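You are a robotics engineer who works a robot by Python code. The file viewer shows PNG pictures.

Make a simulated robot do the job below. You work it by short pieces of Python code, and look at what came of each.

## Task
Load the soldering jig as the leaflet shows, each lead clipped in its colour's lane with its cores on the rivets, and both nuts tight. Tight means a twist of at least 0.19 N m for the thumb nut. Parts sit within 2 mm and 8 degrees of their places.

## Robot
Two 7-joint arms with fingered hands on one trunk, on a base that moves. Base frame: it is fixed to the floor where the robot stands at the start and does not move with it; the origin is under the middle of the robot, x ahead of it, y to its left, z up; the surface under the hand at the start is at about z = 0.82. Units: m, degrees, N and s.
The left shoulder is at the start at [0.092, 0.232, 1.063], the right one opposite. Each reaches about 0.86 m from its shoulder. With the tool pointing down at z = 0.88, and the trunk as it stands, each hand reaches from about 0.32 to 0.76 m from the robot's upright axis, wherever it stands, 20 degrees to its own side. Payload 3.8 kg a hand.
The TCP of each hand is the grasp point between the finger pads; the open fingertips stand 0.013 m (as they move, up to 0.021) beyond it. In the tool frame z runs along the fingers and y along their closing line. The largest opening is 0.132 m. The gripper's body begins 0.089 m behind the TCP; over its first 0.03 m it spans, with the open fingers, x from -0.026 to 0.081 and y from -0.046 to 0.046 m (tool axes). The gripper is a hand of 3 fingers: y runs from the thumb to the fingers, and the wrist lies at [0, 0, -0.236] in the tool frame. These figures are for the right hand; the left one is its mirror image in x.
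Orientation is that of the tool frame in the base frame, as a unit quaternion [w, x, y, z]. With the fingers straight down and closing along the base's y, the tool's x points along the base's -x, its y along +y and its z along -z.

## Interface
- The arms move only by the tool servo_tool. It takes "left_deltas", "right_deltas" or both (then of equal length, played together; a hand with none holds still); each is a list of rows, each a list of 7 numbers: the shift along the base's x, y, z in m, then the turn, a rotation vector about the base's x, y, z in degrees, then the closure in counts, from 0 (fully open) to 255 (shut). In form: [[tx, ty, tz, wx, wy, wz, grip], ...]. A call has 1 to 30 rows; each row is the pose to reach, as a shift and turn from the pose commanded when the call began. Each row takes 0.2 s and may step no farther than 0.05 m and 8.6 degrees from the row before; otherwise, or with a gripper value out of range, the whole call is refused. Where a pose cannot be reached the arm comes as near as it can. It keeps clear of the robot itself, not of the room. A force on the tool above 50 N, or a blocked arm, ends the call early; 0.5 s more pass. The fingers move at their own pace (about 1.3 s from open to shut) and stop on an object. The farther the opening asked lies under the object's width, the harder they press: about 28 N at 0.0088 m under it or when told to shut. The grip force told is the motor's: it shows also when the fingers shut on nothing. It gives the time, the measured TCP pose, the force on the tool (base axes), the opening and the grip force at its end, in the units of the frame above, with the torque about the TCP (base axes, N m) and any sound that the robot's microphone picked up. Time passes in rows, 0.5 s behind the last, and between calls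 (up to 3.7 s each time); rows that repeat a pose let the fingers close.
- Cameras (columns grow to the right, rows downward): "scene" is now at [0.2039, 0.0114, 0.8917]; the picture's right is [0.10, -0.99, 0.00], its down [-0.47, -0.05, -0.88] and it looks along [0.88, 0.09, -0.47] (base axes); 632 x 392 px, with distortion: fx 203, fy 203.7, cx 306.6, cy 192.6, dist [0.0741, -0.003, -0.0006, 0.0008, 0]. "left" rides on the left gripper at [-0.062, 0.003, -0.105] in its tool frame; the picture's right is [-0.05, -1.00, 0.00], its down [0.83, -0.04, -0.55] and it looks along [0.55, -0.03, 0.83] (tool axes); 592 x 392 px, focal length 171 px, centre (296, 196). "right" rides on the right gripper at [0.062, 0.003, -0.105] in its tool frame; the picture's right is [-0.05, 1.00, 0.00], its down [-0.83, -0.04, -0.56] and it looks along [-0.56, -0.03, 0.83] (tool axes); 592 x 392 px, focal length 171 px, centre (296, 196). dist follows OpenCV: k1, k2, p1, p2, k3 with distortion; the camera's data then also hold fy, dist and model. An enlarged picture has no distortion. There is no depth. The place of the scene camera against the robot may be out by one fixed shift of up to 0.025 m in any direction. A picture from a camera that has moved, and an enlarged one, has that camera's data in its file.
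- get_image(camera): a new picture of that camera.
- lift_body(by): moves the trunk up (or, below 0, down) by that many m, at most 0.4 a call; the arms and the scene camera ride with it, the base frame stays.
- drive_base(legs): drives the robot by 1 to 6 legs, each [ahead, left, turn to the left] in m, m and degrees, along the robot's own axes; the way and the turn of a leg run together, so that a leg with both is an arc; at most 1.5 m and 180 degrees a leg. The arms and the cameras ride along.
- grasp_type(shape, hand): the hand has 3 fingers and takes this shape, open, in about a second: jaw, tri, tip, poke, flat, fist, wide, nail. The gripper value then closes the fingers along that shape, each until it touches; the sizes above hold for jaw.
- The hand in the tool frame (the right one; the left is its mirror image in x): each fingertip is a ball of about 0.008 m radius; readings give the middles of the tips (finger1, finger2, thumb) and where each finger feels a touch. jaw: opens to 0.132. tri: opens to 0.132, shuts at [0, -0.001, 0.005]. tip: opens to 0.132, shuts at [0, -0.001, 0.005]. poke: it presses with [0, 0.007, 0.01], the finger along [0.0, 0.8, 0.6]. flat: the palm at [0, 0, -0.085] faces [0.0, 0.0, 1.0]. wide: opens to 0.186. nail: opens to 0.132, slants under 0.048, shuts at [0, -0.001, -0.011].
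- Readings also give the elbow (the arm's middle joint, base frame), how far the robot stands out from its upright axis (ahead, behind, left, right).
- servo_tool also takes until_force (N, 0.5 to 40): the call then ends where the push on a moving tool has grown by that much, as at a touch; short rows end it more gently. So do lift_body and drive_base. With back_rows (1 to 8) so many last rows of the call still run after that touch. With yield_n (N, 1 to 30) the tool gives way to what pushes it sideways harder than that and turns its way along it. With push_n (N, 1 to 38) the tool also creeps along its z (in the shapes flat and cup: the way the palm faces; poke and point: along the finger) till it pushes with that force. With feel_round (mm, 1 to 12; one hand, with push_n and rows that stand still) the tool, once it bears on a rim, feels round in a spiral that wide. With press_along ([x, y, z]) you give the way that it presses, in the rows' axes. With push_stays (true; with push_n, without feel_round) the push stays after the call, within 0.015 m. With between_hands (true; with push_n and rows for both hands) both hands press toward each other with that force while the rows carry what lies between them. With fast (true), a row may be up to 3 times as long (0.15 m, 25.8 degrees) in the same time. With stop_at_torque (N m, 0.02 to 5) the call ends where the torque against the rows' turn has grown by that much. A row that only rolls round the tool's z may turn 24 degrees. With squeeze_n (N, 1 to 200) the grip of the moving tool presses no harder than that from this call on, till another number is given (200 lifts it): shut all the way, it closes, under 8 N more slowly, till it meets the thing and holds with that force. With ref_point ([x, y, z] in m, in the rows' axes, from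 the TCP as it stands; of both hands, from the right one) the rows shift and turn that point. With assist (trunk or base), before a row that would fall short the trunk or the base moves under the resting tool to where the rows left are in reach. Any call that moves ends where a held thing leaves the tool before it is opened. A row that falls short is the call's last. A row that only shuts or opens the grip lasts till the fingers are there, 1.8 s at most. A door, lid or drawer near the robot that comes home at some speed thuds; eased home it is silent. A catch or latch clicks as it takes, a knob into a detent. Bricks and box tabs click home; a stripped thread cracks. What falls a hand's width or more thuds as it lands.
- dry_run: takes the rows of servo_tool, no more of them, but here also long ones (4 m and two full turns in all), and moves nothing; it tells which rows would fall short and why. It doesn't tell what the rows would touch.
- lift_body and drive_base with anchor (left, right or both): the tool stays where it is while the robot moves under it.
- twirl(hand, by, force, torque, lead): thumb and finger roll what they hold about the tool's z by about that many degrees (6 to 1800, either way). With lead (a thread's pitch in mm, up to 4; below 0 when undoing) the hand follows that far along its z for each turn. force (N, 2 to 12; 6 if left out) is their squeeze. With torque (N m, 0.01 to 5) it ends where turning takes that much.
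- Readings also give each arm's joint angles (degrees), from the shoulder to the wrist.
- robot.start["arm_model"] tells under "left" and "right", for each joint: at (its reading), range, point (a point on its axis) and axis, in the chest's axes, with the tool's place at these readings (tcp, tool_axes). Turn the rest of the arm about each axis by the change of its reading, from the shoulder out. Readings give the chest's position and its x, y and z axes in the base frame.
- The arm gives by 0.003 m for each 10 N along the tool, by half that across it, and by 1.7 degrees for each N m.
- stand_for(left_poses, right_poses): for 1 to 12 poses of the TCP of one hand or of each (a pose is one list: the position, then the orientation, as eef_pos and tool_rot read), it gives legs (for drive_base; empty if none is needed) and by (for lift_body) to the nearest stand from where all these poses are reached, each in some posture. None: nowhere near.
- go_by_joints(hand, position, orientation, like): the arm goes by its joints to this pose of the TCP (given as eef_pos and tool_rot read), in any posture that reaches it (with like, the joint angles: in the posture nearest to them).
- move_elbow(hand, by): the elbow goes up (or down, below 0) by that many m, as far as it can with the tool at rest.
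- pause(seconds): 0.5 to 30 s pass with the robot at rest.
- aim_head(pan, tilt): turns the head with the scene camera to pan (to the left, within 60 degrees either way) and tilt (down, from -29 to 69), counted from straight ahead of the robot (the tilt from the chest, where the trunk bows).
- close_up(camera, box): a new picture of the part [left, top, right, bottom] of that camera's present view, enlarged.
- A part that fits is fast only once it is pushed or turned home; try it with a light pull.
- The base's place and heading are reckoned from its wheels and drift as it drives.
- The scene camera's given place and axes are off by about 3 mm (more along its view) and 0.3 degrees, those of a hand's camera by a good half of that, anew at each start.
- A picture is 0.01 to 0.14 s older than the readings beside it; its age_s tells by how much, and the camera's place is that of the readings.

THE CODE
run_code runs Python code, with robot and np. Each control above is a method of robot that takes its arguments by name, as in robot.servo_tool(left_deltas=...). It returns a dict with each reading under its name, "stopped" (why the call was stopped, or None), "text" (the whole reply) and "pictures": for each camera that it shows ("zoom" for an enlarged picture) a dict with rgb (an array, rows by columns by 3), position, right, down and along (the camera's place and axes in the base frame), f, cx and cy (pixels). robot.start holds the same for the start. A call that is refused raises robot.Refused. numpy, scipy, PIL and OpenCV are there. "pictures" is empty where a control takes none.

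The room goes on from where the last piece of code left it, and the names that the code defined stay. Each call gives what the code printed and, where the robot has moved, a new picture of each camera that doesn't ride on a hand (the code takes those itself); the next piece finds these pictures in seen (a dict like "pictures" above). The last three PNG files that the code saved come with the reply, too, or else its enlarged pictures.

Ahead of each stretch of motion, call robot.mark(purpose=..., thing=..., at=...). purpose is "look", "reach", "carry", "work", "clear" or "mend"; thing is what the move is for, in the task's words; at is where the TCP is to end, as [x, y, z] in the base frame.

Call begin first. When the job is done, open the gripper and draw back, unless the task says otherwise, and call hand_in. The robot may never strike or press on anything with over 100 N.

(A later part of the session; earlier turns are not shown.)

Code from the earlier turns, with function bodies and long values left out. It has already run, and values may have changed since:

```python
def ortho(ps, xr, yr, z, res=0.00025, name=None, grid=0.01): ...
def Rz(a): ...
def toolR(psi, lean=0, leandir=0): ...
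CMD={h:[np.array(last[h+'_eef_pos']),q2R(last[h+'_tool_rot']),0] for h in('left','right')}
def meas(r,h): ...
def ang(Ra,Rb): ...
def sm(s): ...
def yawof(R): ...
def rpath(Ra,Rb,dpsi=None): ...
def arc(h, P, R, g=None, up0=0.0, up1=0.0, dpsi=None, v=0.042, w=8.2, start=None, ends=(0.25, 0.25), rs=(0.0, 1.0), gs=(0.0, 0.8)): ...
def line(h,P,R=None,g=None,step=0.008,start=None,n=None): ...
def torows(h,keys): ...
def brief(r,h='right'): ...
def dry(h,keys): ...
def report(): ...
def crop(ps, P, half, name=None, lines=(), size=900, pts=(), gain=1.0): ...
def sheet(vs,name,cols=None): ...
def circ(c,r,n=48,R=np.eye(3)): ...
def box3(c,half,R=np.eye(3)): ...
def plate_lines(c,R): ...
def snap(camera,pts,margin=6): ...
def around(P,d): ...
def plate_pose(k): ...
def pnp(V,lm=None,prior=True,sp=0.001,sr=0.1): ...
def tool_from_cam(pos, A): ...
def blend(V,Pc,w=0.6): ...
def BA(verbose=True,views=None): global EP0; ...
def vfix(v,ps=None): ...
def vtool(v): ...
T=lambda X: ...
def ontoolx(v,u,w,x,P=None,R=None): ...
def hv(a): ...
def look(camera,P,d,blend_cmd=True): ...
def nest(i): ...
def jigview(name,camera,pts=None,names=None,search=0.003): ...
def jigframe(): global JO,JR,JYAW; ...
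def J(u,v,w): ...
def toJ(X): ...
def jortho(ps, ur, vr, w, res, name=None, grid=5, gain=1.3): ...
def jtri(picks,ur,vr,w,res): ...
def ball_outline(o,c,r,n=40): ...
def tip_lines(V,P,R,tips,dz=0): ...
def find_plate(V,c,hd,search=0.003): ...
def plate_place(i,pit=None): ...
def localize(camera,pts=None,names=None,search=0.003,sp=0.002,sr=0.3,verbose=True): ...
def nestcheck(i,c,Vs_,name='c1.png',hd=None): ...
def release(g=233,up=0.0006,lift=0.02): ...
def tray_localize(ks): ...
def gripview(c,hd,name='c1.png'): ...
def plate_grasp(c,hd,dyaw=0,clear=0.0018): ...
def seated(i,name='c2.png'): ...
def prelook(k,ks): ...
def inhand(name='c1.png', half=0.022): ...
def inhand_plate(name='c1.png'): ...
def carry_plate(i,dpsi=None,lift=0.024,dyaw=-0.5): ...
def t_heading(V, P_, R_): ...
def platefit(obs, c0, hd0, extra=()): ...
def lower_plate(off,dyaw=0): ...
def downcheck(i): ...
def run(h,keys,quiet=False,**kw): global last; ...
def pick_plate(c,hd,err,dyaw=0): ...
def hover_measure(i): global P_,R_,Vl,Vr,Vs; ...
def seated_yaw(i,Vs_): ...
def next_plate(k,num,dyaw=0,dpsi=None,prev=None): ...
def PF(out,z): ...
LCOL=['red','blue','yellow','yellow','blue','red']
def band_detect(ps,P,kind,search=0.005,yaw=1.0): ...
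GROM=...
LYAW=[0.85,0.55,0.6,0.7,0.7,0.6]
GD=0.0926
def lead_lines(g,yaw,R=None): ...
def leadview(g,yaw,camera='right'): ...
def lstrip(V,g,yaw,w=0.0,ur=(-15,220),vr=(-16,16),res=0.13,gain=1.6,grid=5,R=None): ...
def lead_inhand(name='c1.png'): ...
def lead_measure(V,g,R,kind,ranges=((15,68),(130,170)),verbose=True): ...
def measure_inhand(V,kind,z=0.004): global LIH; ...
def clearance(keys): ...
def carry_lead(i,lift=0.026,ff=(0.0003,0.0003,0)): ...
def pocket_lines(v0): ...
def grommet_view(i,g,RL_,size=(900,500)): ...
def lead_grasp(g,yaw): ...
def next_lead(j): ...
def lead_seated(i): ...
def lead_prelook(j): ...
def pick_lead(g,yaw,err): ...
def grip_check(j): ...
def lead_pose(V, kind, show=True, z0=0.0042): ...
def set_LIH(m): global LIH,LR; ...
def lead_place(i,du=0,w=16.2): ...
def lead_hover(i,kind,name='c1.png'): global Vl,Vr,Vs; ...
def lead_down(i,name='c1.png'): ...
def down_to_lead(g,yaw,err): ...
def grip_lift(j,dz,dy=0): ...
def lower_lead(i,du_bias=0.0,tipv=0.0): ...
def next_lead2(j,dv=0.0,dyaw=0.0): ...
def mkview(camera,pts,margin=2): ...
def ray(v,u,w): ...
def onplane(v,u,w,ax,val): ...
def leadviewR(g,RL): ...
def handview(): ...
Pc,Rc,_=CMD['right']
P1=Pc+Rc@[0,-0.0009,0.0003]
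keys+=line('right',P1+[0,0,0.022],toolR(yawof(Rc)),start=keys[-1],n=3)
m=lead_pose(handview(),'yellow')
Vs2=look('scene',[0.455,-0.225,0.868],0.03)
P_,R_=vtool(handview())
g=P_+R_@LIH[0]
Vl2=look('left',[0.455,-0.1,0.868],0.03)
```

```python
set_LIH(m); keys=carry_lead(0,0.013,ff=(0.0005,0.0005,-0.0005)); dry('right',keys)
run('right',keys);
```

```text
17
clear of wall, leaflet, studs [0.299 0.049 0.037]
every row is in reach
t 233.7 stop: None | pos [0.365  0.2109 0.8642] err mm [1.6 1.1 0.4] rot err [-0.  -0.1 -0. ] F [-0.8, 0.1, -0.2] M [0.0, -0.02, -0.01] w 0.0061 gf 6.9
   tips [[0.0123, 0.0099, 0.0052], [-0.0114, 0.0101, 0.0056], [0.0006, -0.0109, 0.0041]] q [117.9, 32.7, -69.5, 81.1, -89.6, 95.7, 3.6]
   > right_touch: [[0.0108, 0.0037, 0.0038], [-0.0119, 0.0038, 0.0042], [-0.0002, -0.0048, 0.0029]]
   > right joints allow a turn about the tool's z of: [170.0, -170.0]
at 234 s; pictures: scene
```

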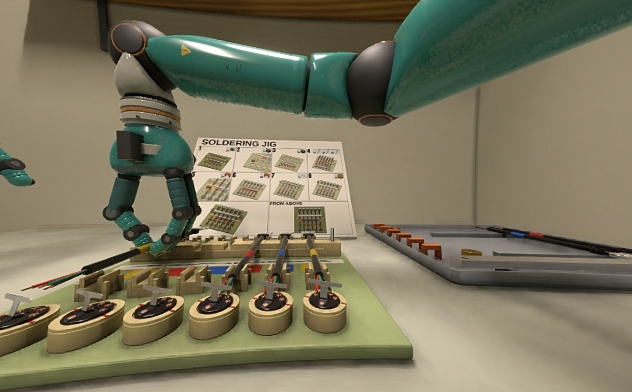

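```python
lead_hover(0,'yellow');
```

```text
right 8 of 8 med 0.11 [ 0.78  0.27 -0.47] [-0.02 -0.03 -0.09]
tool-cmd [ 0.32 -0.73  0.5 ]
boss 8.1 band 111.2 green 202.8 | lateral -0.25 yaw 0.88 | shift -0.22, axis at tool z 3.18, pitch 0.75 (level fit: -0.11, 2.35)
grommet [219.4 105.   28.8] at clip block [ 58.1 104.7  29. ] lane 105
at 234 s; pictures: c1.png
```

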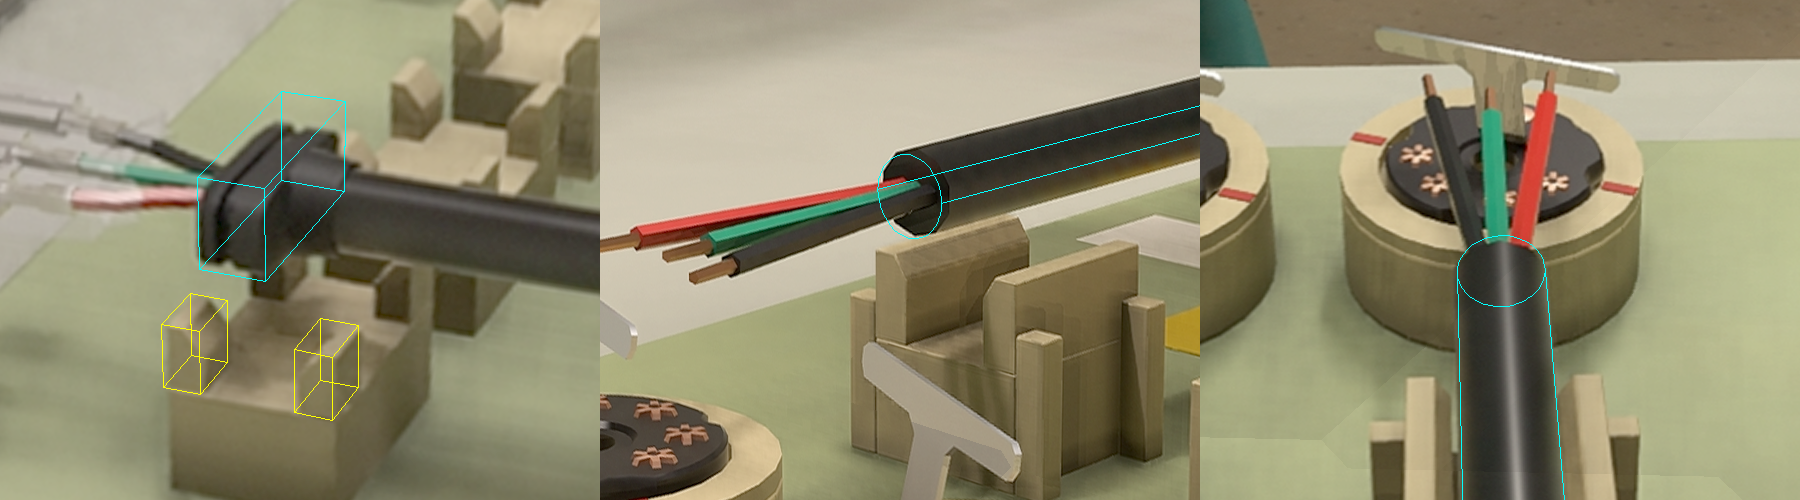

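```python
lower_lead(0,0.0,1.0);
```

```text
t 235.9 stop: stopped in row 7 (right hand): the force on the tool changed by as much as was asked; the commanded pose now lies on the row's line, as far along as the tool got | pos [0.3608 0.2105 0.8519] err mm [0.2 0.2 0. ] rot err [ 0.1 -0.1 -0.1] F [0.4, 0.2, 0.5] M [0.0, 0.0, -0.02] w 0.0063 gf 6.6
   tips [[0.0123, 0.0099, 0.0052], [-0.0114, 0.0101, 0.0056], [0.0006, -0.0109, 0.0041]] q [116.8, 32.5, -70.1, 82.0, -90.5, 94.7, 4.8]
   > right_touch: [[0.0118, 0.0037, 0.004], [-0.0117, 0.0041, 0.0038], [-0.0004, -0.0046, 0.0026]]
   > right joints allow a turn about the tool's z of: [160.0, -170.0]
   > stopped in row 7 (right hand): the force on the tool changed by as much as was asked; the commanded pose now lies on the row's line, as far along as the tool got
at 236 s; pictures: scene
```

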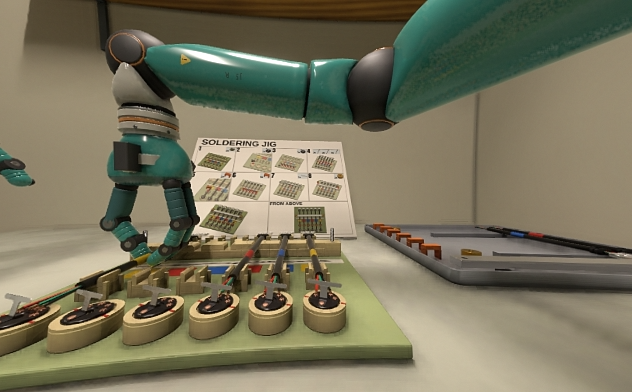

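```python
lead_down(0)
```

```text
grommet [215.9 104.5  16.5] at clip block [ 54.6 105.5  16.6] lane 105
at 236 s; pictures: c1.png
```

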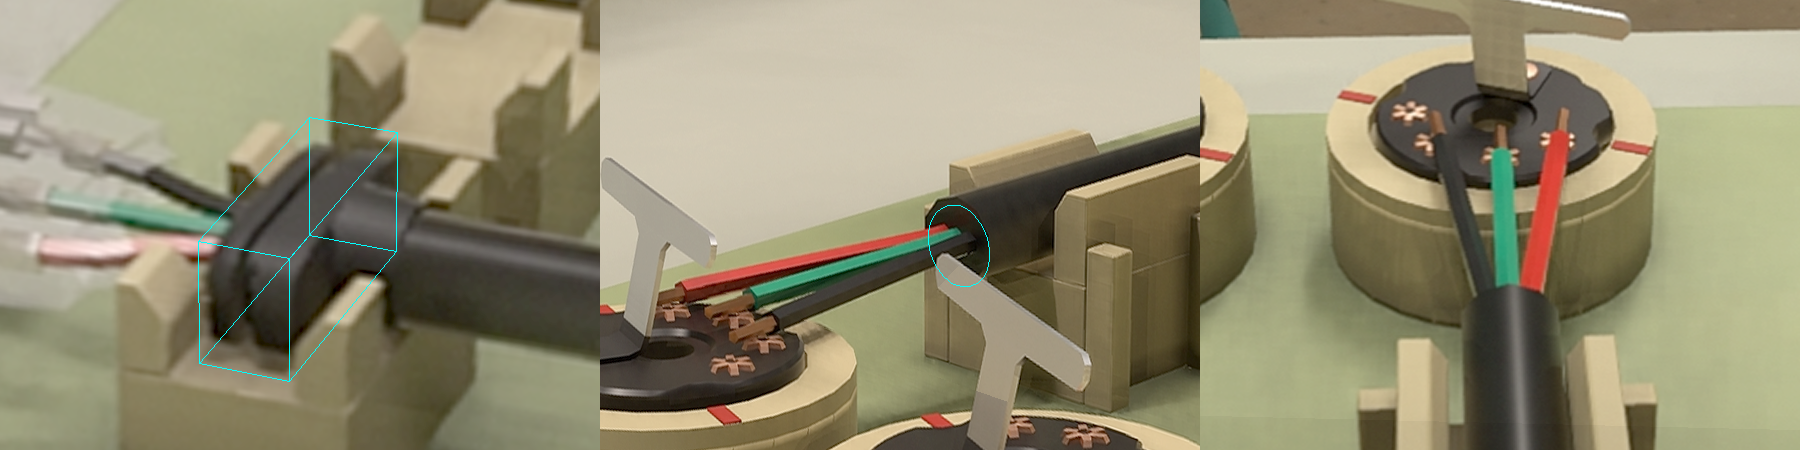

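```python
def next_lead2(j,du=0.0,dv=0.0,dyaw=0.0):
    Pc,Rc,_=CMD['right']; P1=Pc+JR@np.array([du,dv,0]); R1=Rz(dyaw)@Rc
    keys=[(P1,R1,255),(P1,R1,224)]; keys+=line('right',P1+[0,0,0.022],start=keys[-1],n=2)
    robot.mark(purpose="clear", thing=LCOL[j-1]+" lead", at=keys[-1][0].tolist())
    r=run('right',keys,quiet=True)
    Pg,Rg=lead_grasp(GROM[j],LYAW[j]+0.2)
    robot.mark(purpose="reach", thing=LCOL[j]+" lead", at=Pg.tolist())
    keys=arc('right',Pg+[0,0,0.04],Rg,up0=0.06,up1=0.06,ends=(0.5,0.5),w=8.4,dpsi=yawof(Rg)-yawof(CMD['right'][1])%360); keys+=line('right',Pg+[0,0,0.032],start=keys[-1],n=1); print(len(keys))
    return run('right',keys)
GROM[4]=GROM[4]+[0.001,-0.001,0]
next_lead2(4,0.0007);
```

```text
25
t 243.0 stop: None | pos [ 0.52   -0.4565  0.8717] err mm [ 0.8 -2.2 -1.5] rot err [ 0.1  0.1 -0.2] F [-0.5, 0.2, -0.9] M [-0.04, -0.01, 0.06] w 0.0165 gf 0.0
   tips [[0.012, 0.0157, 0.0047], [-0.0123, 0.0163, 0.0049], [0.0001, -0.0162, 0.0036]] q [84.3, 107.0, -66.5, 68.6, -71.6, 84.8, 94.4]
   > right joints allow a turn about the tool's z of: [70.0, -260.0]
at 243 s; pictures: scene
```

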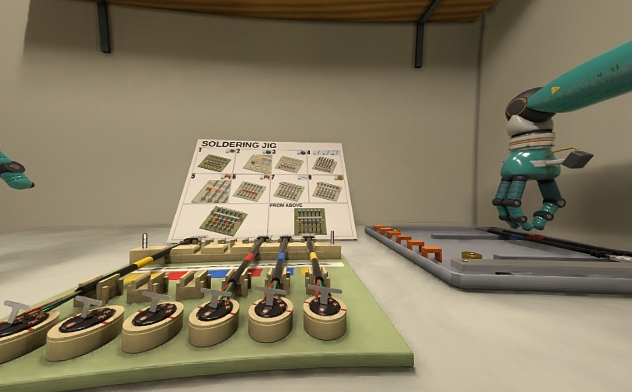

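```python
g2,y2,err=lead_prelook(4); print(g2,y2,err)
```

```text
tool-cmd [ 0.35 -0.66  0.03] yaw err -0.33
lateral at grip 0.25  yaw 0.32  score 0.143  band 98.9..123.4 centre 111.2
[ 0.4274782  -0.45625647  0.838     ] 1.3537666908125425 [ 3.47685599e-04 -6.64647947e-04  3.00691849e-05]
at 243 s; pictures: c1.png
```

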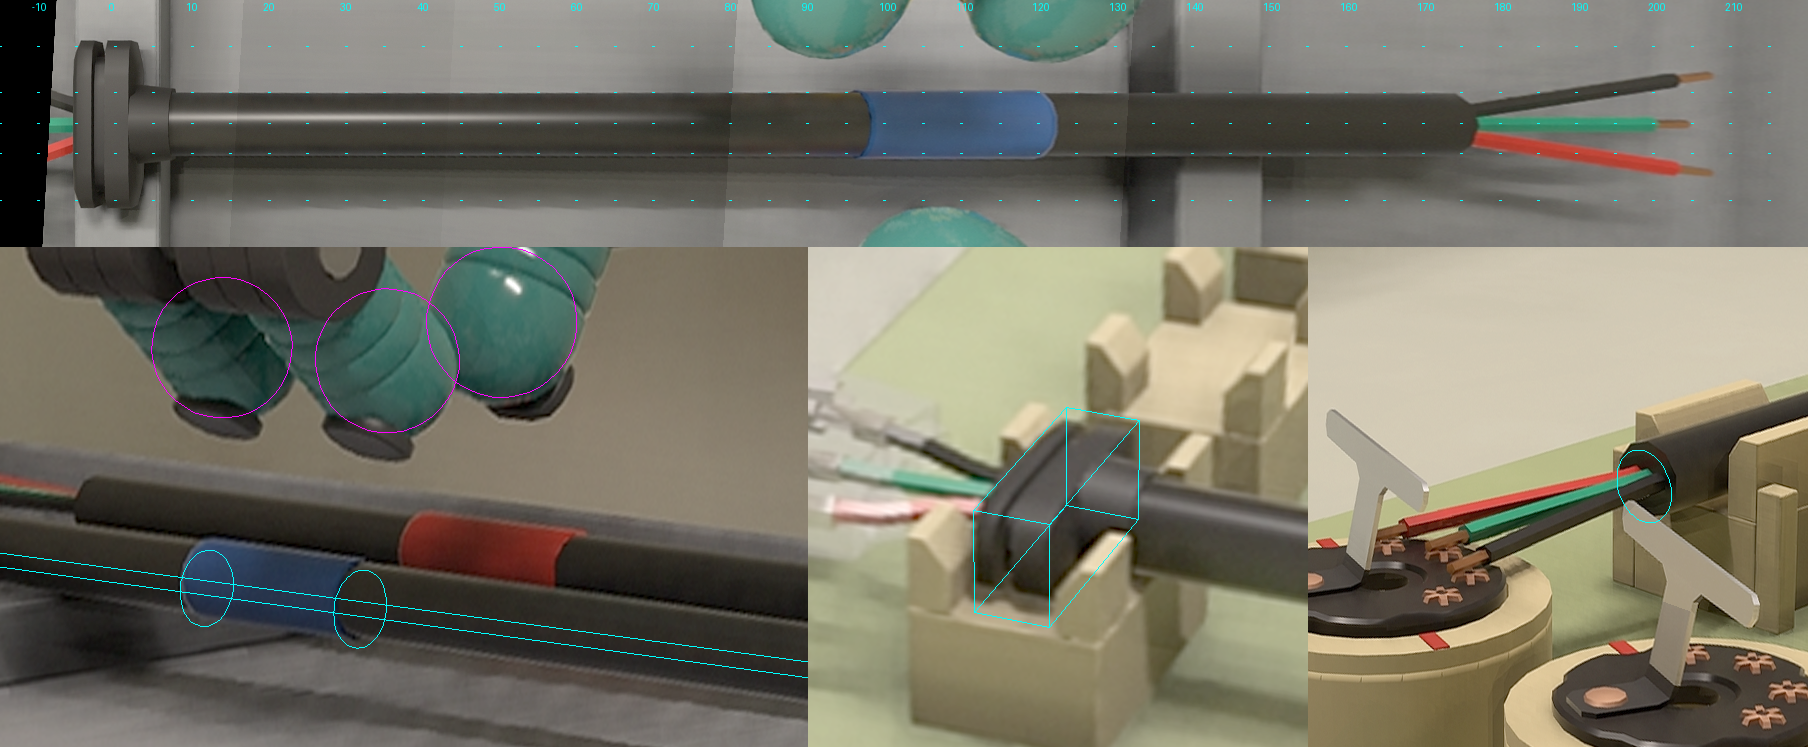

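```python
down_to_lead(g2-hv(y2)*0.0003-[0,0,0.0002+err[2]],y2,err);
```

```text
t 244.2 stop: None | pos [ 0.5207 -0.4543  0.8421] err mm [ 1.3 -0.6  0.5] rot err [-0.   0.1  0.2] F [-0.8, 0.3, 0.5] M [0.02, -0.02, 0.03] w 0.0165 gf 0.0
   tips [[0.012, 0.0157, 0.0047], [-0.0123, 0.0163, 0.0049], [0.0001, -0.0162, 0.0036]] q [81.1, 106.1, -68.0, 69.8, -70.3, 79.8, 94.2]
   > right joints allow a turn about the tool's z of: [70.0, -260.0]
at 244 s; pictures: scene
```

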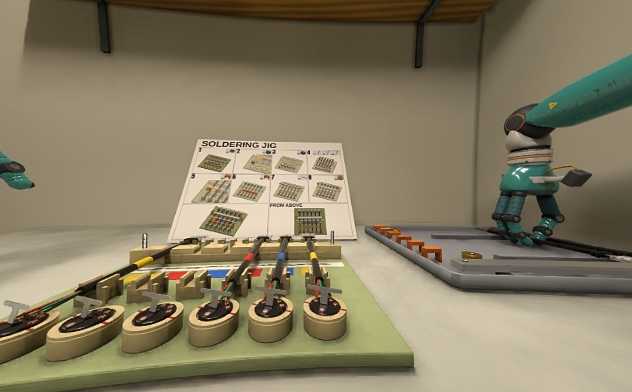

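```python
m=lead_pose(handview(),LCOL[4])
```

```text
boss 7.4 band 111.0 green 200.7 | lateral -0.95 yaw -0.04 | shift -0.56, axis at tool z 2.81, pitch -0.02 (level fit: -0.57, 2.83)
at 244 s; pictures: c1.png
```

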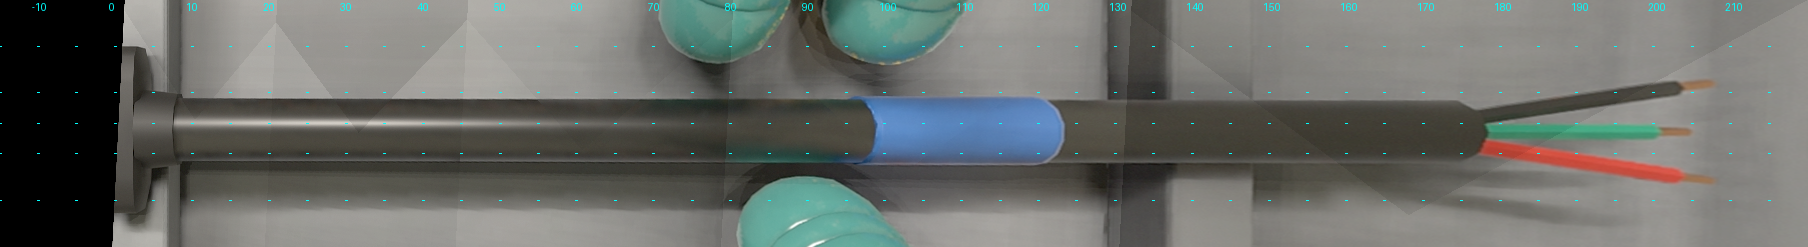

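```python
grip_lift(4,0.0009,-0.0009);
```

```text
t 245.9 stop: None | pos [ 0.5196 -0.4538  0.8417] err mm [ 0.2  0.8 -0.8] rot err [-0.   0.1  0.2] F [0.3, 0.4, -0.9] M [-0.03, 0.01, 0.02] w 0.0068 gf 6.9
   tips [[0.0121, 0.0108, 0.0046], [-0.0129, 0.011, 0.0054], [-0.0001, -0.0122, 0.003]] q [81.2, 106.0, -67.9, 69.5, -70.4, 80.1, 94.1]
   > left_mean force: [-0.12, 0.43, 0.18]
   > right_mean force: [0.06, -0.06, 0.01]
   > right_touch: [[0.0112, 0.0042, 0.0041], [-0.0114, 0.0032, 0.0036], [0.0003, -0.0052, 0.003]]
   > right joints allow a turn about the tool's z of: [70.0, -260.0]
t 246.7 stop: None | pos [ 0.52   -0.4552  0.8538] err mm [ 0.6 -0.6 -0.7] rot err [-0.   0.1  0.2] F [0.0, 0.0, -0.6] M [-0.03, -0.01, -0.03] w 0.0072 gf 7.5
   tips [[0.0121, 0.0108, 0.0046], [-0.0112, 0.01, 0.005], [-0.0001, -0.0122, 0.003]] q [82.0, 106.5, -66.9, 69.3, -70.8, 81.9, 94.1]
   > right_touch: [[0.0104, 0.0034, 0.0034], [-0.0119, 0.0043, 0.0038], [-0.0003, -0.0042, 0.003]]
   > right joints allow a turn about the tool's z of: [70.0, -260.0]
at 247 s; pictures: scene
```

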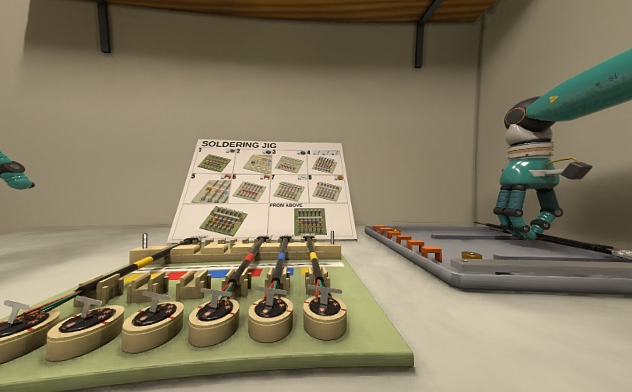

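```python
m=lead_pose(handview(),LCOL[4])
set_LIH(m); keys=carry_lead(2,0.014,ff=(0.0,0.0005,-0.0005))
```

```text
boss 7.8 band 110.7 green 206.2 | lateral -0.20 yaw 1.32 | shift -0.90, axis at tool z 3.37, pitch 2.12 (level fit: -0.61, 0.99)
29
clear of wall, leaflet, studs [0.113 0.05  0.044]
at 247 s; pictures: c1.png
```

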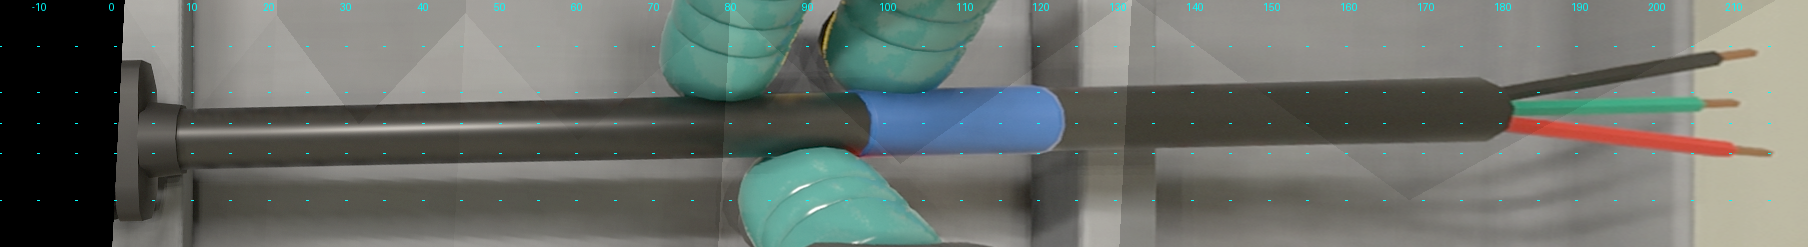

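```python
V=handview(); m2=lead_pose(V,LCOL[4]); P_,R_=vtool(V); set_LIH(m2); g=P_+R_@LIH[0]
Vs2=look('scene',P_,0.13)
crop(vfix(Vs2),P_+[-0.01,0,-0.005],0.085,'c2.png',lines=lead_lines(g,0,R_@LR),size=(1800,500),gain=1.6);
```

```text
boss 7.8 band 110.7 green 206.2 | lateral -0.20 yaw 1.32 | shift -0.90, axis at tool z 3.37, pitch 2.12 (level fit: -0.61, 0.99)
at 247 s; pictures: c1.png, c2.png
```

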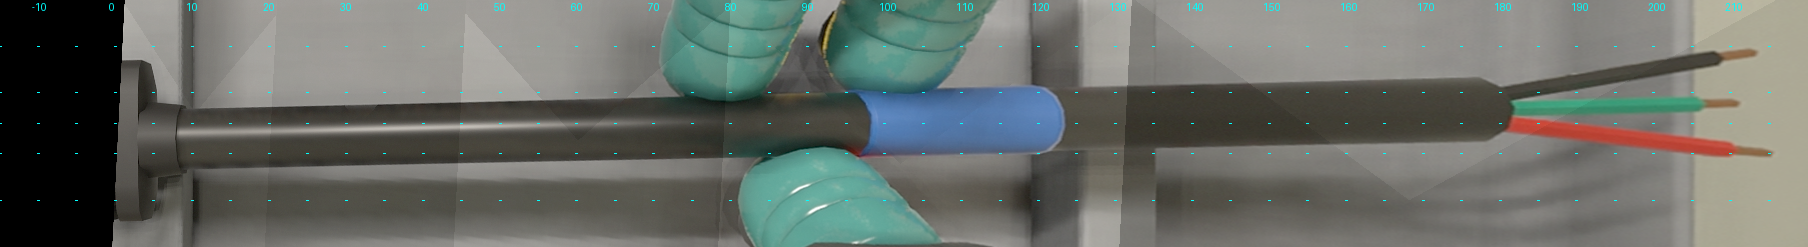

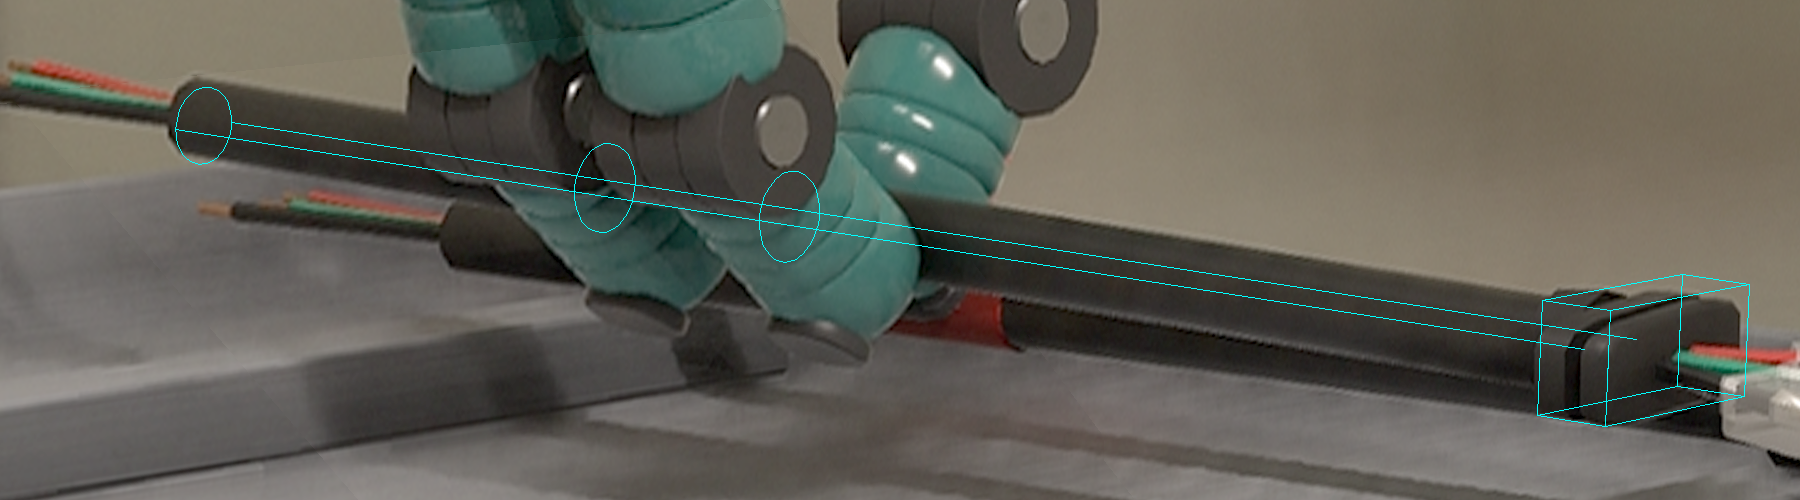

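```python
run('right',keys);
```

```text
t 252.9 stop: None | pos [0.365  0.1255 0.8641] err mm [ 0.6 -0.3  0.1] rot err [ 0.1 -0.3 -0.3] F [0.3, 0.0, -0.2] M [0.02, 0.01, -0.02] w 0.0073 gf 6.8
   tips [[0.0121, 0.0108, 0.0046], [-0.0112, 0.01, 0.005], [-0.0001, -0.0122, 0.003]] q [112.3, 46.9, -65.6, 100.7, -90.3, 97.6, 8.8]
   > right_touch: [[0.0111, 0.0042, 0.0039], [-0.0128, 0.0044, 0.0041], [-0.0002, -0.0057, 0.0032]]
   > right joints allow a turn about the tool's z of: [160.0, -180.0]
at 253 s; pictures: scene
```

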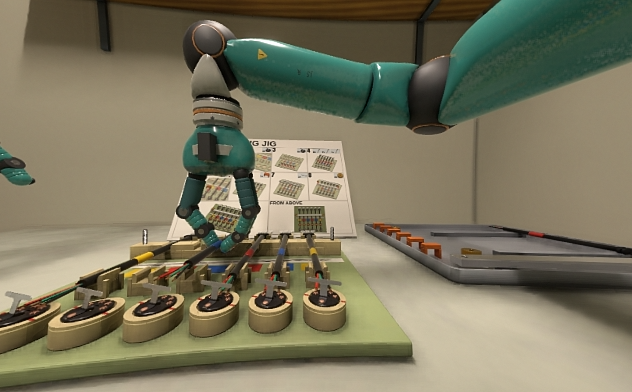

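```python
lead_hover(2,'blue');
```

```text
right 7 of 7 med 0.08 [0.99 0.51 0.07] [-0.01  0.01 -0.04]
tool-cmd [-0.32 -1.83  0.67]
boss 8.1 band 111.0 green 207.4 | lateral -0.60 yaw 1.36 | shift -0.67, axis at tool z 3.34, pitch 2.41 (level fit: -0.36, 0.61)
grommet [218.   19.6  29.3] at clip block [56.8 20.5 29.1] lane 21
at 253 s; pictures: c1.png
```

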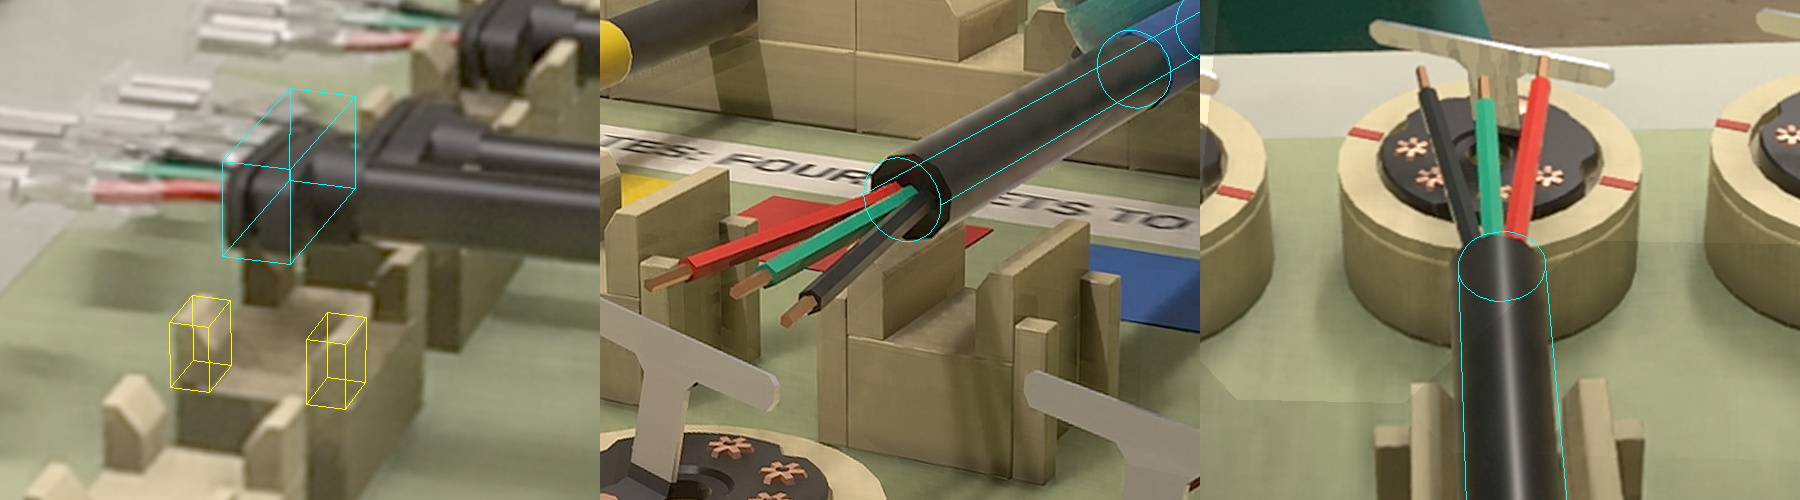

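```python
lower_lead(2,0.3,0.6);
```

```text
t 255.2 stop: stopped in row 7 (right hand): the force on the tool changed by as much as was asked; the commanded pose now lies on the row's line, as far along as the tool got | pos [0.3633 0.1283 0.8501] err mm [0.1 1.3 0. ] rot err [ 0.1  0.1 -0. ] F [-0.5, -0.1, -0.7] M [0.0, 0.02, 0.01] w 0.008 gf 7.0
   tips [[0.0121, 0.0108, 0.0046], [-0.0112, 0.01, 0.005], [-0.0001, -0.0122, 0.003]] q [111.1, 46.4, -66.1, 100.5, -91.1, 96.6, 8.2]
   > right_touch: [[0.0113, 0.004, 0.0045], [-0.0122, 0.0046, 0.0032], [0.0004, -0.0051, 0.0025]]
   > right joints allow a turn about the tool's z of: [160.0, -180.0]
   > stopped in row 7 (right hand): the force on the tool changed by as much as was asked; the commanded pose now lies on the row's line, as far along as the tool got
at 255 s; pictures: scene
```

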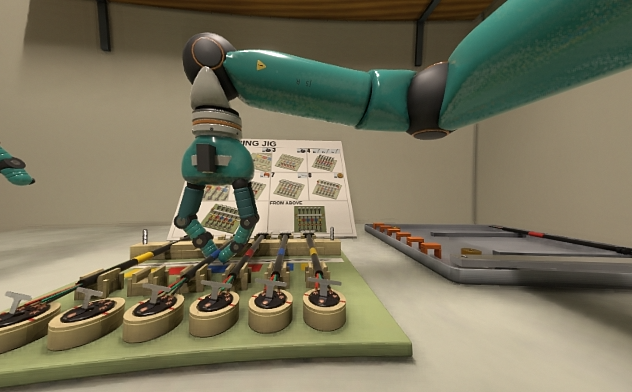

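```python
lead_down(2)
```

```text
grommet [216.8  22.2  15.1] at clip block [55.5 21.5 16.7] lane 21
at 255 s; pictures: c1.png
```

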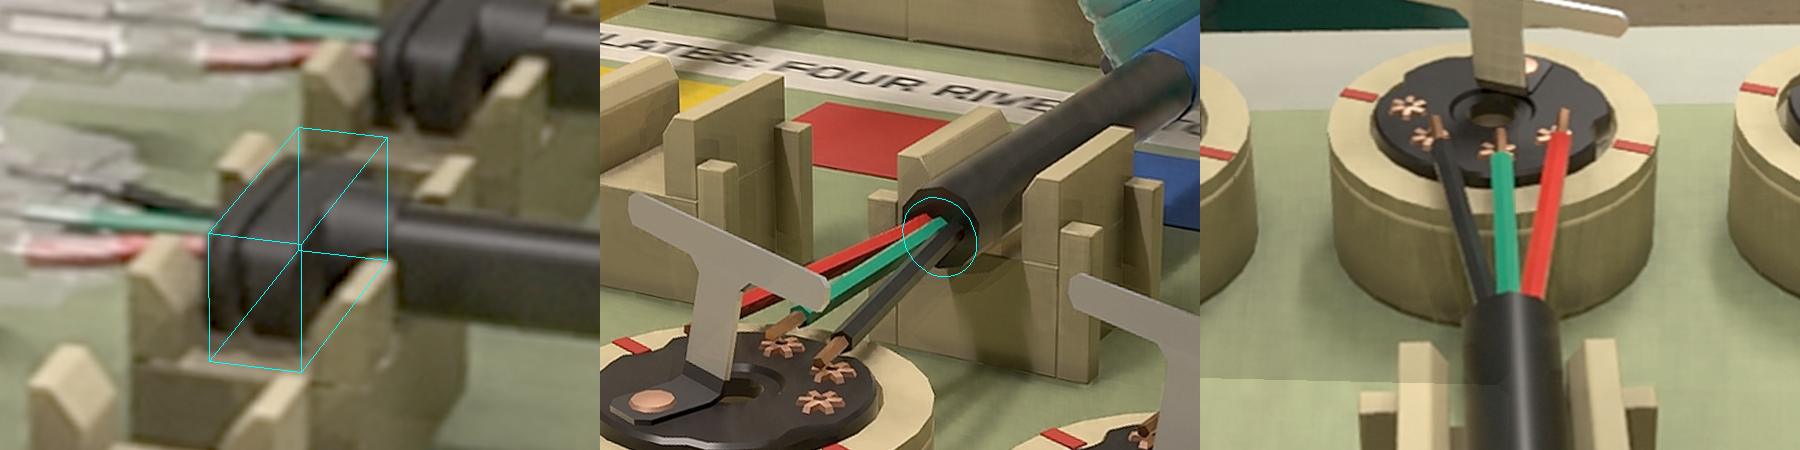

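```python
GROM[5]=GROM[5]+[0.0015,-0.001,0]
next_lead2(5,0.0,-0.0005);
```

```text
25
t 262.6 stop: None | pos [ 0.5193 -0.4872  0.8716] err mm [ 0.9  1.3 -1.6] rot err [0.2 0.2 0. ] F [0.0, 1.0, 0.9] M [0.0, 0.0, 0.02] w 0.0167 gf 0.0
   tips [[0.0124, 0.016, 0.0051], [-0.0118, 0.0163, 0.0055], [0.0, -0.0156, 0.0046]] q [80.7, 106.9, -63.1, 62.0, -70.7, 86.3, 88.0]
   > right joints allow a turn about the tool's z of: [80.0, -260.0]
at 263 s; pictures: scene
```

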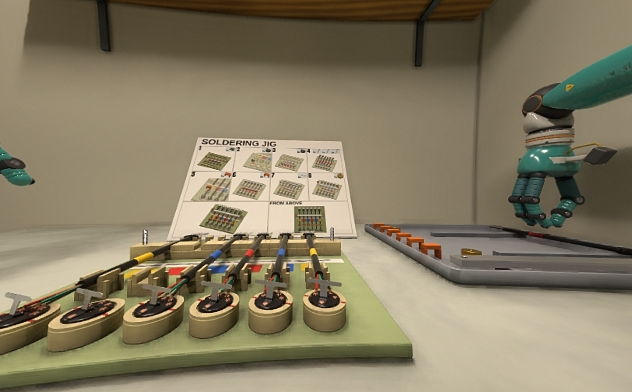

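```python
g2,y2,err=lead_prelook(5); print(g2,y2,err)
```

```text
tool-cmd [-0.11  0.08 -0.05] yaw err -0.08
lateral at grip -0.90  yaw 0.48  score 0.142  band 97.4..121.8 centre 109.6
[ 0.42514259 -0.49168276  0.838     ] 1.1626736442905565 [-1.09588586e-04  8.37009490e-05 -4.69669029e-05]
at 263 s; pictures: c1.png
```

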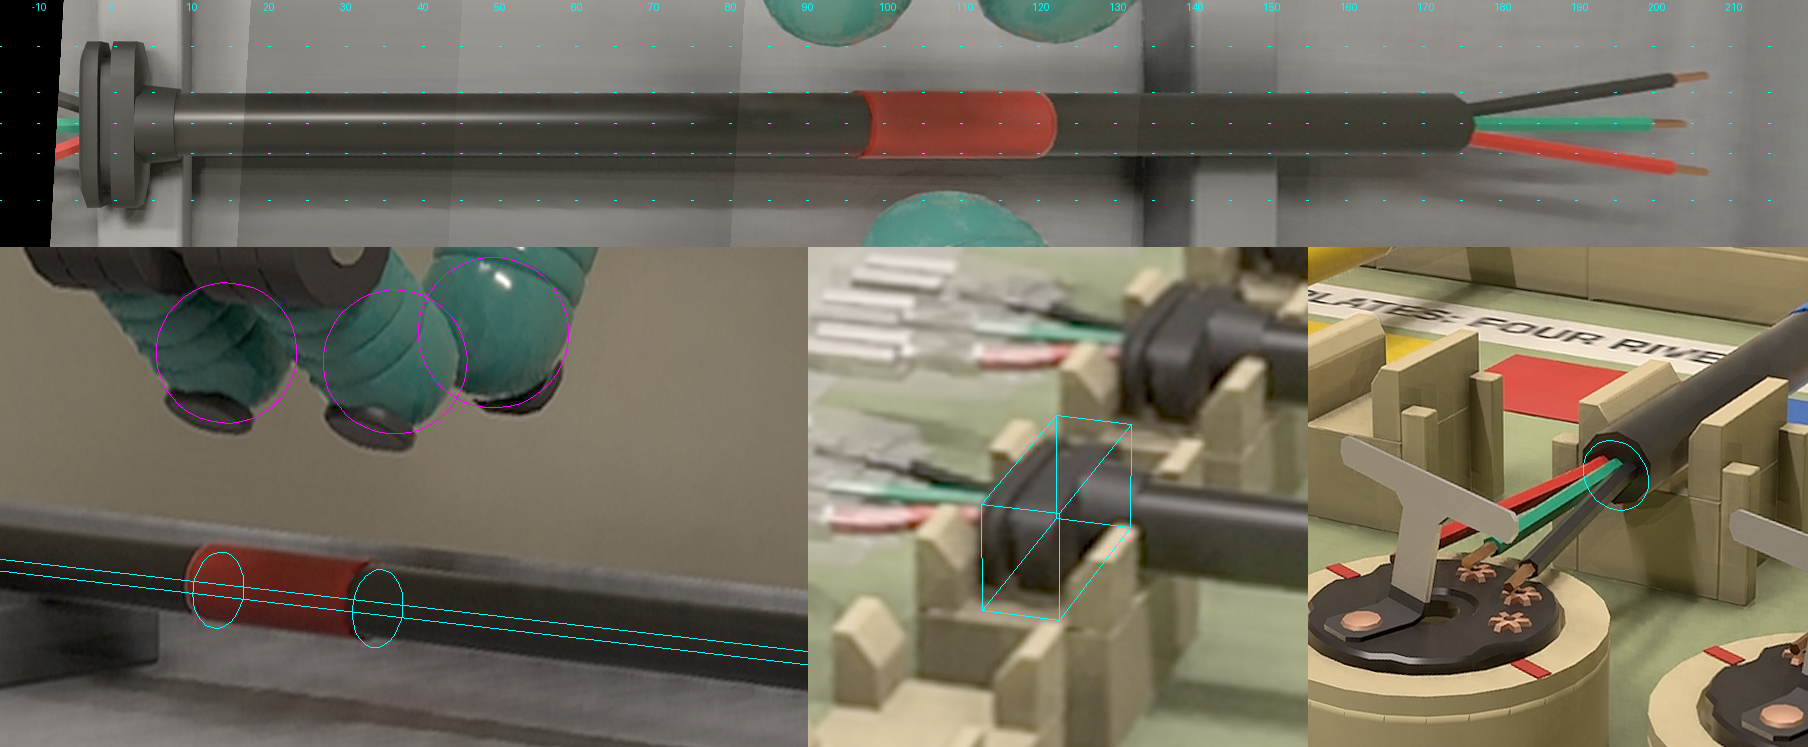

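```python
Vt=mkview('right',[np.array([x,y,0.84]) for x in (0.45,0.66) for y in (-0.56,-0.46)])
ortho(vfix(Vt),(0.42,0.68),(-0.58,-0.45),0.843,0.0003,name='c1.png');
```

```text
at 263 s; pictures: c1.png
```

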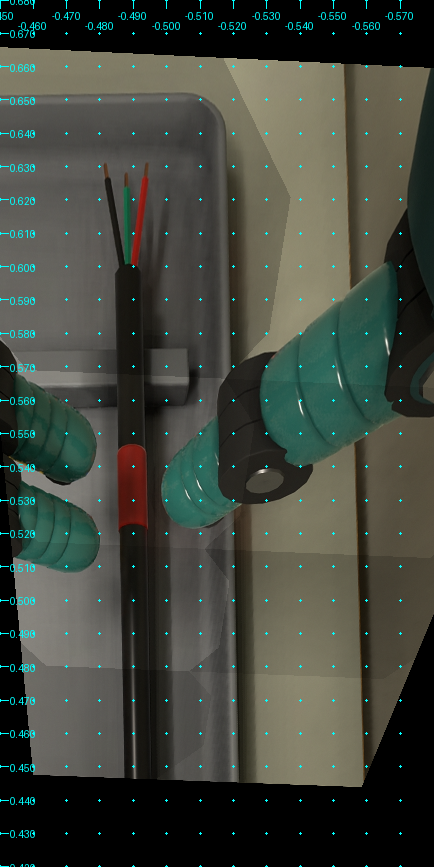

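```python
Pg,Rg=lead_grasp(g2-hv(y2)*0.0003,y2-0.3); Pg=Pg-[err[0],err[1],0]+[0,0.0002,0.0006]
keys=line('right',Pg+[0,0,0.022],Rg,g=231,n=1); keys+=line('right',Pg+[0,0,0.012],Rg,start=keys[-1],n=2); keys+=line('right',Pg,Rg,start=keys[-1],n=3)
run('right',keys,until_force=4);
```

```text
t 264.3 stop: None | pos [ 0.5179 -0.489   0.8425] err mm [0.4 1.  0.7] rot err [ 0.2  0.2 -0.1] F [0.8, -0.2, 0.0] M [0.0, 0.02, -0.01] w 0.0126 gf 0.0
   tips [[0.0119, 0.0146, 0.0048], [-0.0114, 0.0134, 0.006], [0.0, -0.0156, 0.0046]] q [77.2, 106.2, -64.9, 62.8, -68.6, 81.4, 87.7]
   > right joints allow a turn about the tool's z of: [80.0, -260.0]
at 264 s; pictures: scene
```

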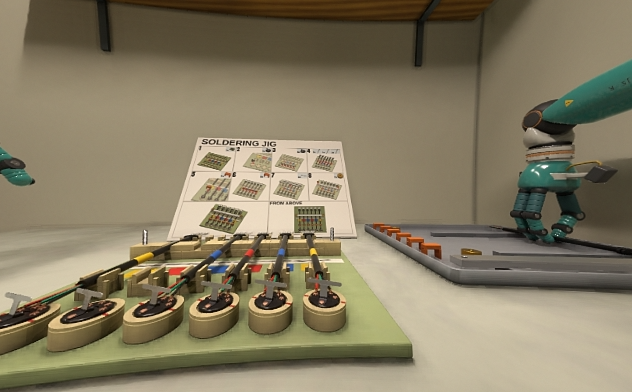

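```python
m=lead_pose(handview(),LCOL[5])
```

```text
boss 7.4 band 109.8 green 198.9 | lateral 0.35 yaw 0.44 | shift -0.87, axis at tool z 3.91, pitch 0.10 (level fit: -0.86, 3.80)
at 264 s; pictures: c1.png
```

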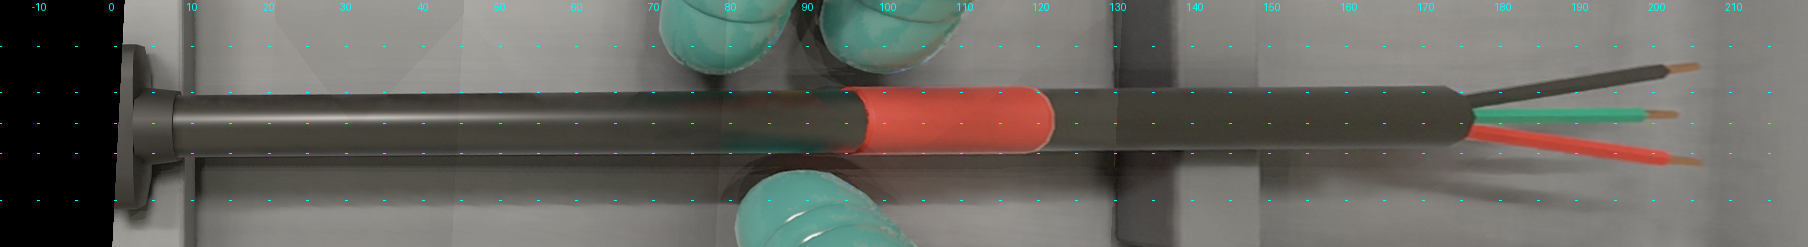

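```python
Pc,Rc,_=CMD['right']; P1=Pc+[-0.0011,0.0003,0]
run('right',[(P1,Rc,231)]+[(P1,Rc,255)]*2,squeeze_n=7)
robot.mark(purpose="carry", thing="red lead to its lane", at=J(124,63,20).tolist())
run('right',line('right',P1+[0,0,0.012],n=3));
```

```text
t 265.4 stop: None | pos [ 0.5174 -0.4898  0.8415] err mm [ 1.  -0.1 -0.3] rot err [ 0.1  0.2 -0.2] F [0.7, -0.9, 0.1] M [-0.02, -0.01, 0.0] w 0.0049 gf 6.9
   tips [[0.012, 0.0098, 0.0044], [-0.0115, 0.0088, 0.0057], [0.0, -0.0128, 0.0048]] q [77.1, 106.5, -64.9, 63.2, -68.4, 81.2, 87.8]
   > left_mean force: [0.11, 0.16, 0.09]
   > right_mean force: [0.25, 0.07, 0.58]
   > right_touch: [[0.012, 0.0042, 0.0048], [-0.011, 0.0026, 0.0042], [0.0001, -0.005, 0.0025]]
   > right joints allow a turn about the tool's z of: [80.0, -260.0]
t 266.5 stop: None | pos [ 0.5172 -0.4902  0.8544] err mm [ 0.8 -0.5  0.6] rot err [ 0.2  0.2 -0.2] F [-0.5, -0.2, -0.1] M [0.03, 0.04, -0.03] w 0.0049 gf 6.7
   tips [[0.012, 0.0098, 0.0044], [-0.0115, 0.0088, 0.0057], [0.0, -0.0128, 0.0048]] q [78.0, 106.8, -64.0, 62.8, -69.1, 83.0, 87.8]
   > right_touch: [[0.0123, 0.0042, 0.0041], [-0.0115, 0.0046, 0.0043], [0.0, -0.0054, 0.0035]]
   > right joints allow a turn about the tool's z of: [80.0, -260.0]
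at 266 s; pictures: scene
```

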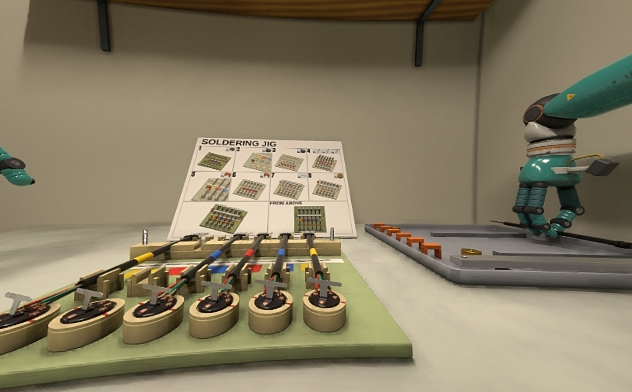

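```python
m=lead_pose(handview(),LCOL[5])
set_LIH(m); keys=carry_lead(1,0.014,ff=(0.0003,0.0008,-0.0005))
```

```text
boss 8.4 band 111.8 green 205.9 | lateral -0.30 yaw -1.32 | shift -0.04, axis at tool z 2.93, pitch 1.52 (level fit: 0.16, 1.22)
30
clear of wall, leaflet, studs [0.078 0.049 0.044]
at 266 s; pictures: c1.png
```

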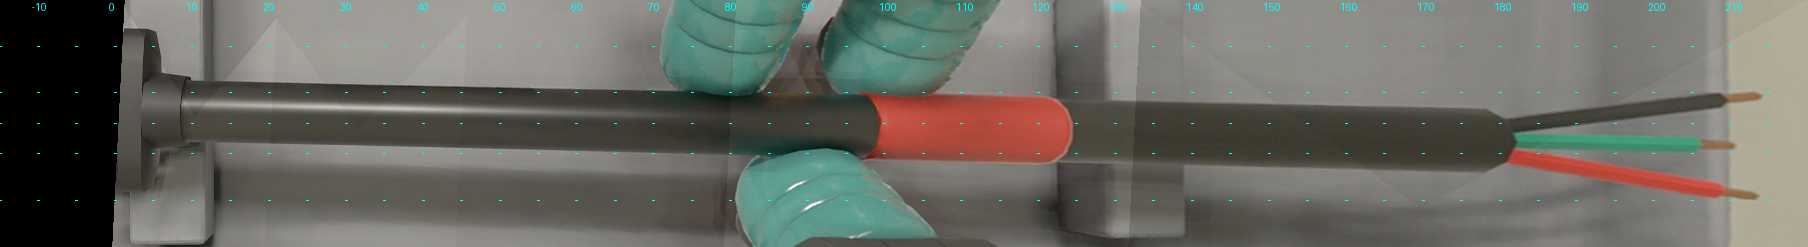

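```python
run('right',keys);
```

```text
t 272.8 stop: None | pos [0.3651 0.1689 0.8633] err mm [ 0.6  0.9 -0.3] rot err [ 0.1 -0.2  0.1] F [0.1, 0.1, -0.8] M [0.0, -0.03, -0.03] w 0.0042 gf 7.5
   tips [[0.012, 0.0098, 0.0044], [-0.0116, 0.0107, 0.0047], [0.0001, -0.0114, 0.0038]] q [112.3, 38.9, -65.3, 91.4, -92.6, 98.0, 3.8]
   > right_touch: [[0.0126, 0.0038, 0.0042], [-0.0111, 0.0038, 0.0039], [-0.0007, -0.0051, 0.0029]]
   > right joints allow a turn about the tool's z of: [170.0, -170.0]
at 273 s; pictures: scene
```

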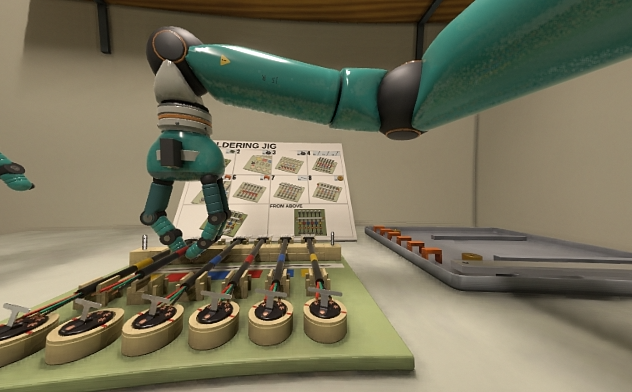

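```python
lead_hover(1,'red');
```

```text
right 7 of 7 med 0.13 [ 0.74  0.29 -0.57] [-0.01 -0.06 -0.08]
tool-cmd [ 0.31 -0.92  0.89]
boss 8.6 band 112.2 green 206.8 | lateral -0.20 yaw -0.72 | shift 0.15, axis at tool z 2.66, pitch 1.59 (level fit: 0.34, 0.87)
grommet [219.   63.8  29.9] at clip block [57.7 62.  29.4] lane 63
at 273 s; pictures: c1.png
```

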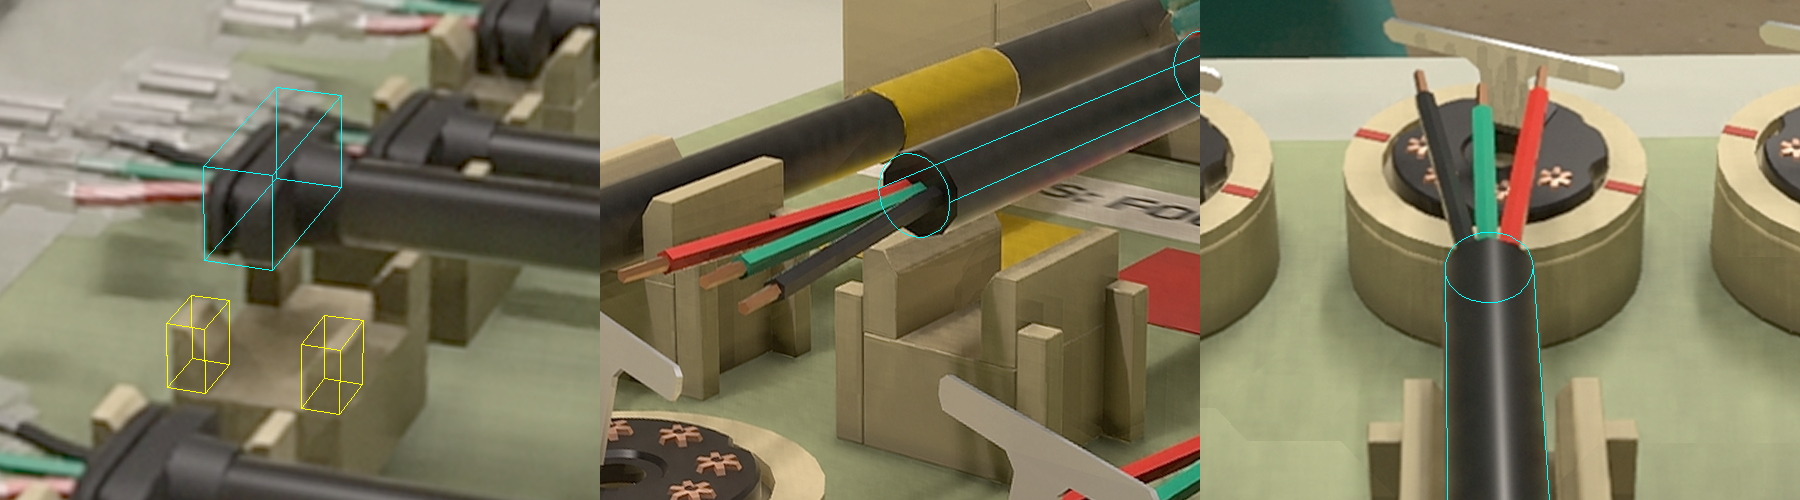

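```python
lower_lead(1,0.4,0.7);
```

```text
t 274.4 stop: None | pos [0.3624 0.167  0.851 ] err mm [-0.1 -1.5  2.2] rot err [-0.1  0.1 -0.2] F [-0.1, -0.3, 1.8] M [-0.01, 0.01, -0.03] w 0.0043 gf 6.9
   tips [[0.012, 0.0098, 0.0044], [-0.0116, 0.0107, 0.0047], [0.0001, -0.0114, 0.0038]] q [111.2, 38.4, -66.0, 91.3, -93.2, 97.3, 4.9]
   > right_touch: [[0.0125, 0.0035, 0.0035], [-0.0107, 0.0036, 0.0029], [0.0, -0.0046, 0.0038]]
   > right joints allow a turn about the tool's z of: [170.0, -170.0]
at 274 s; pictures: scene
```

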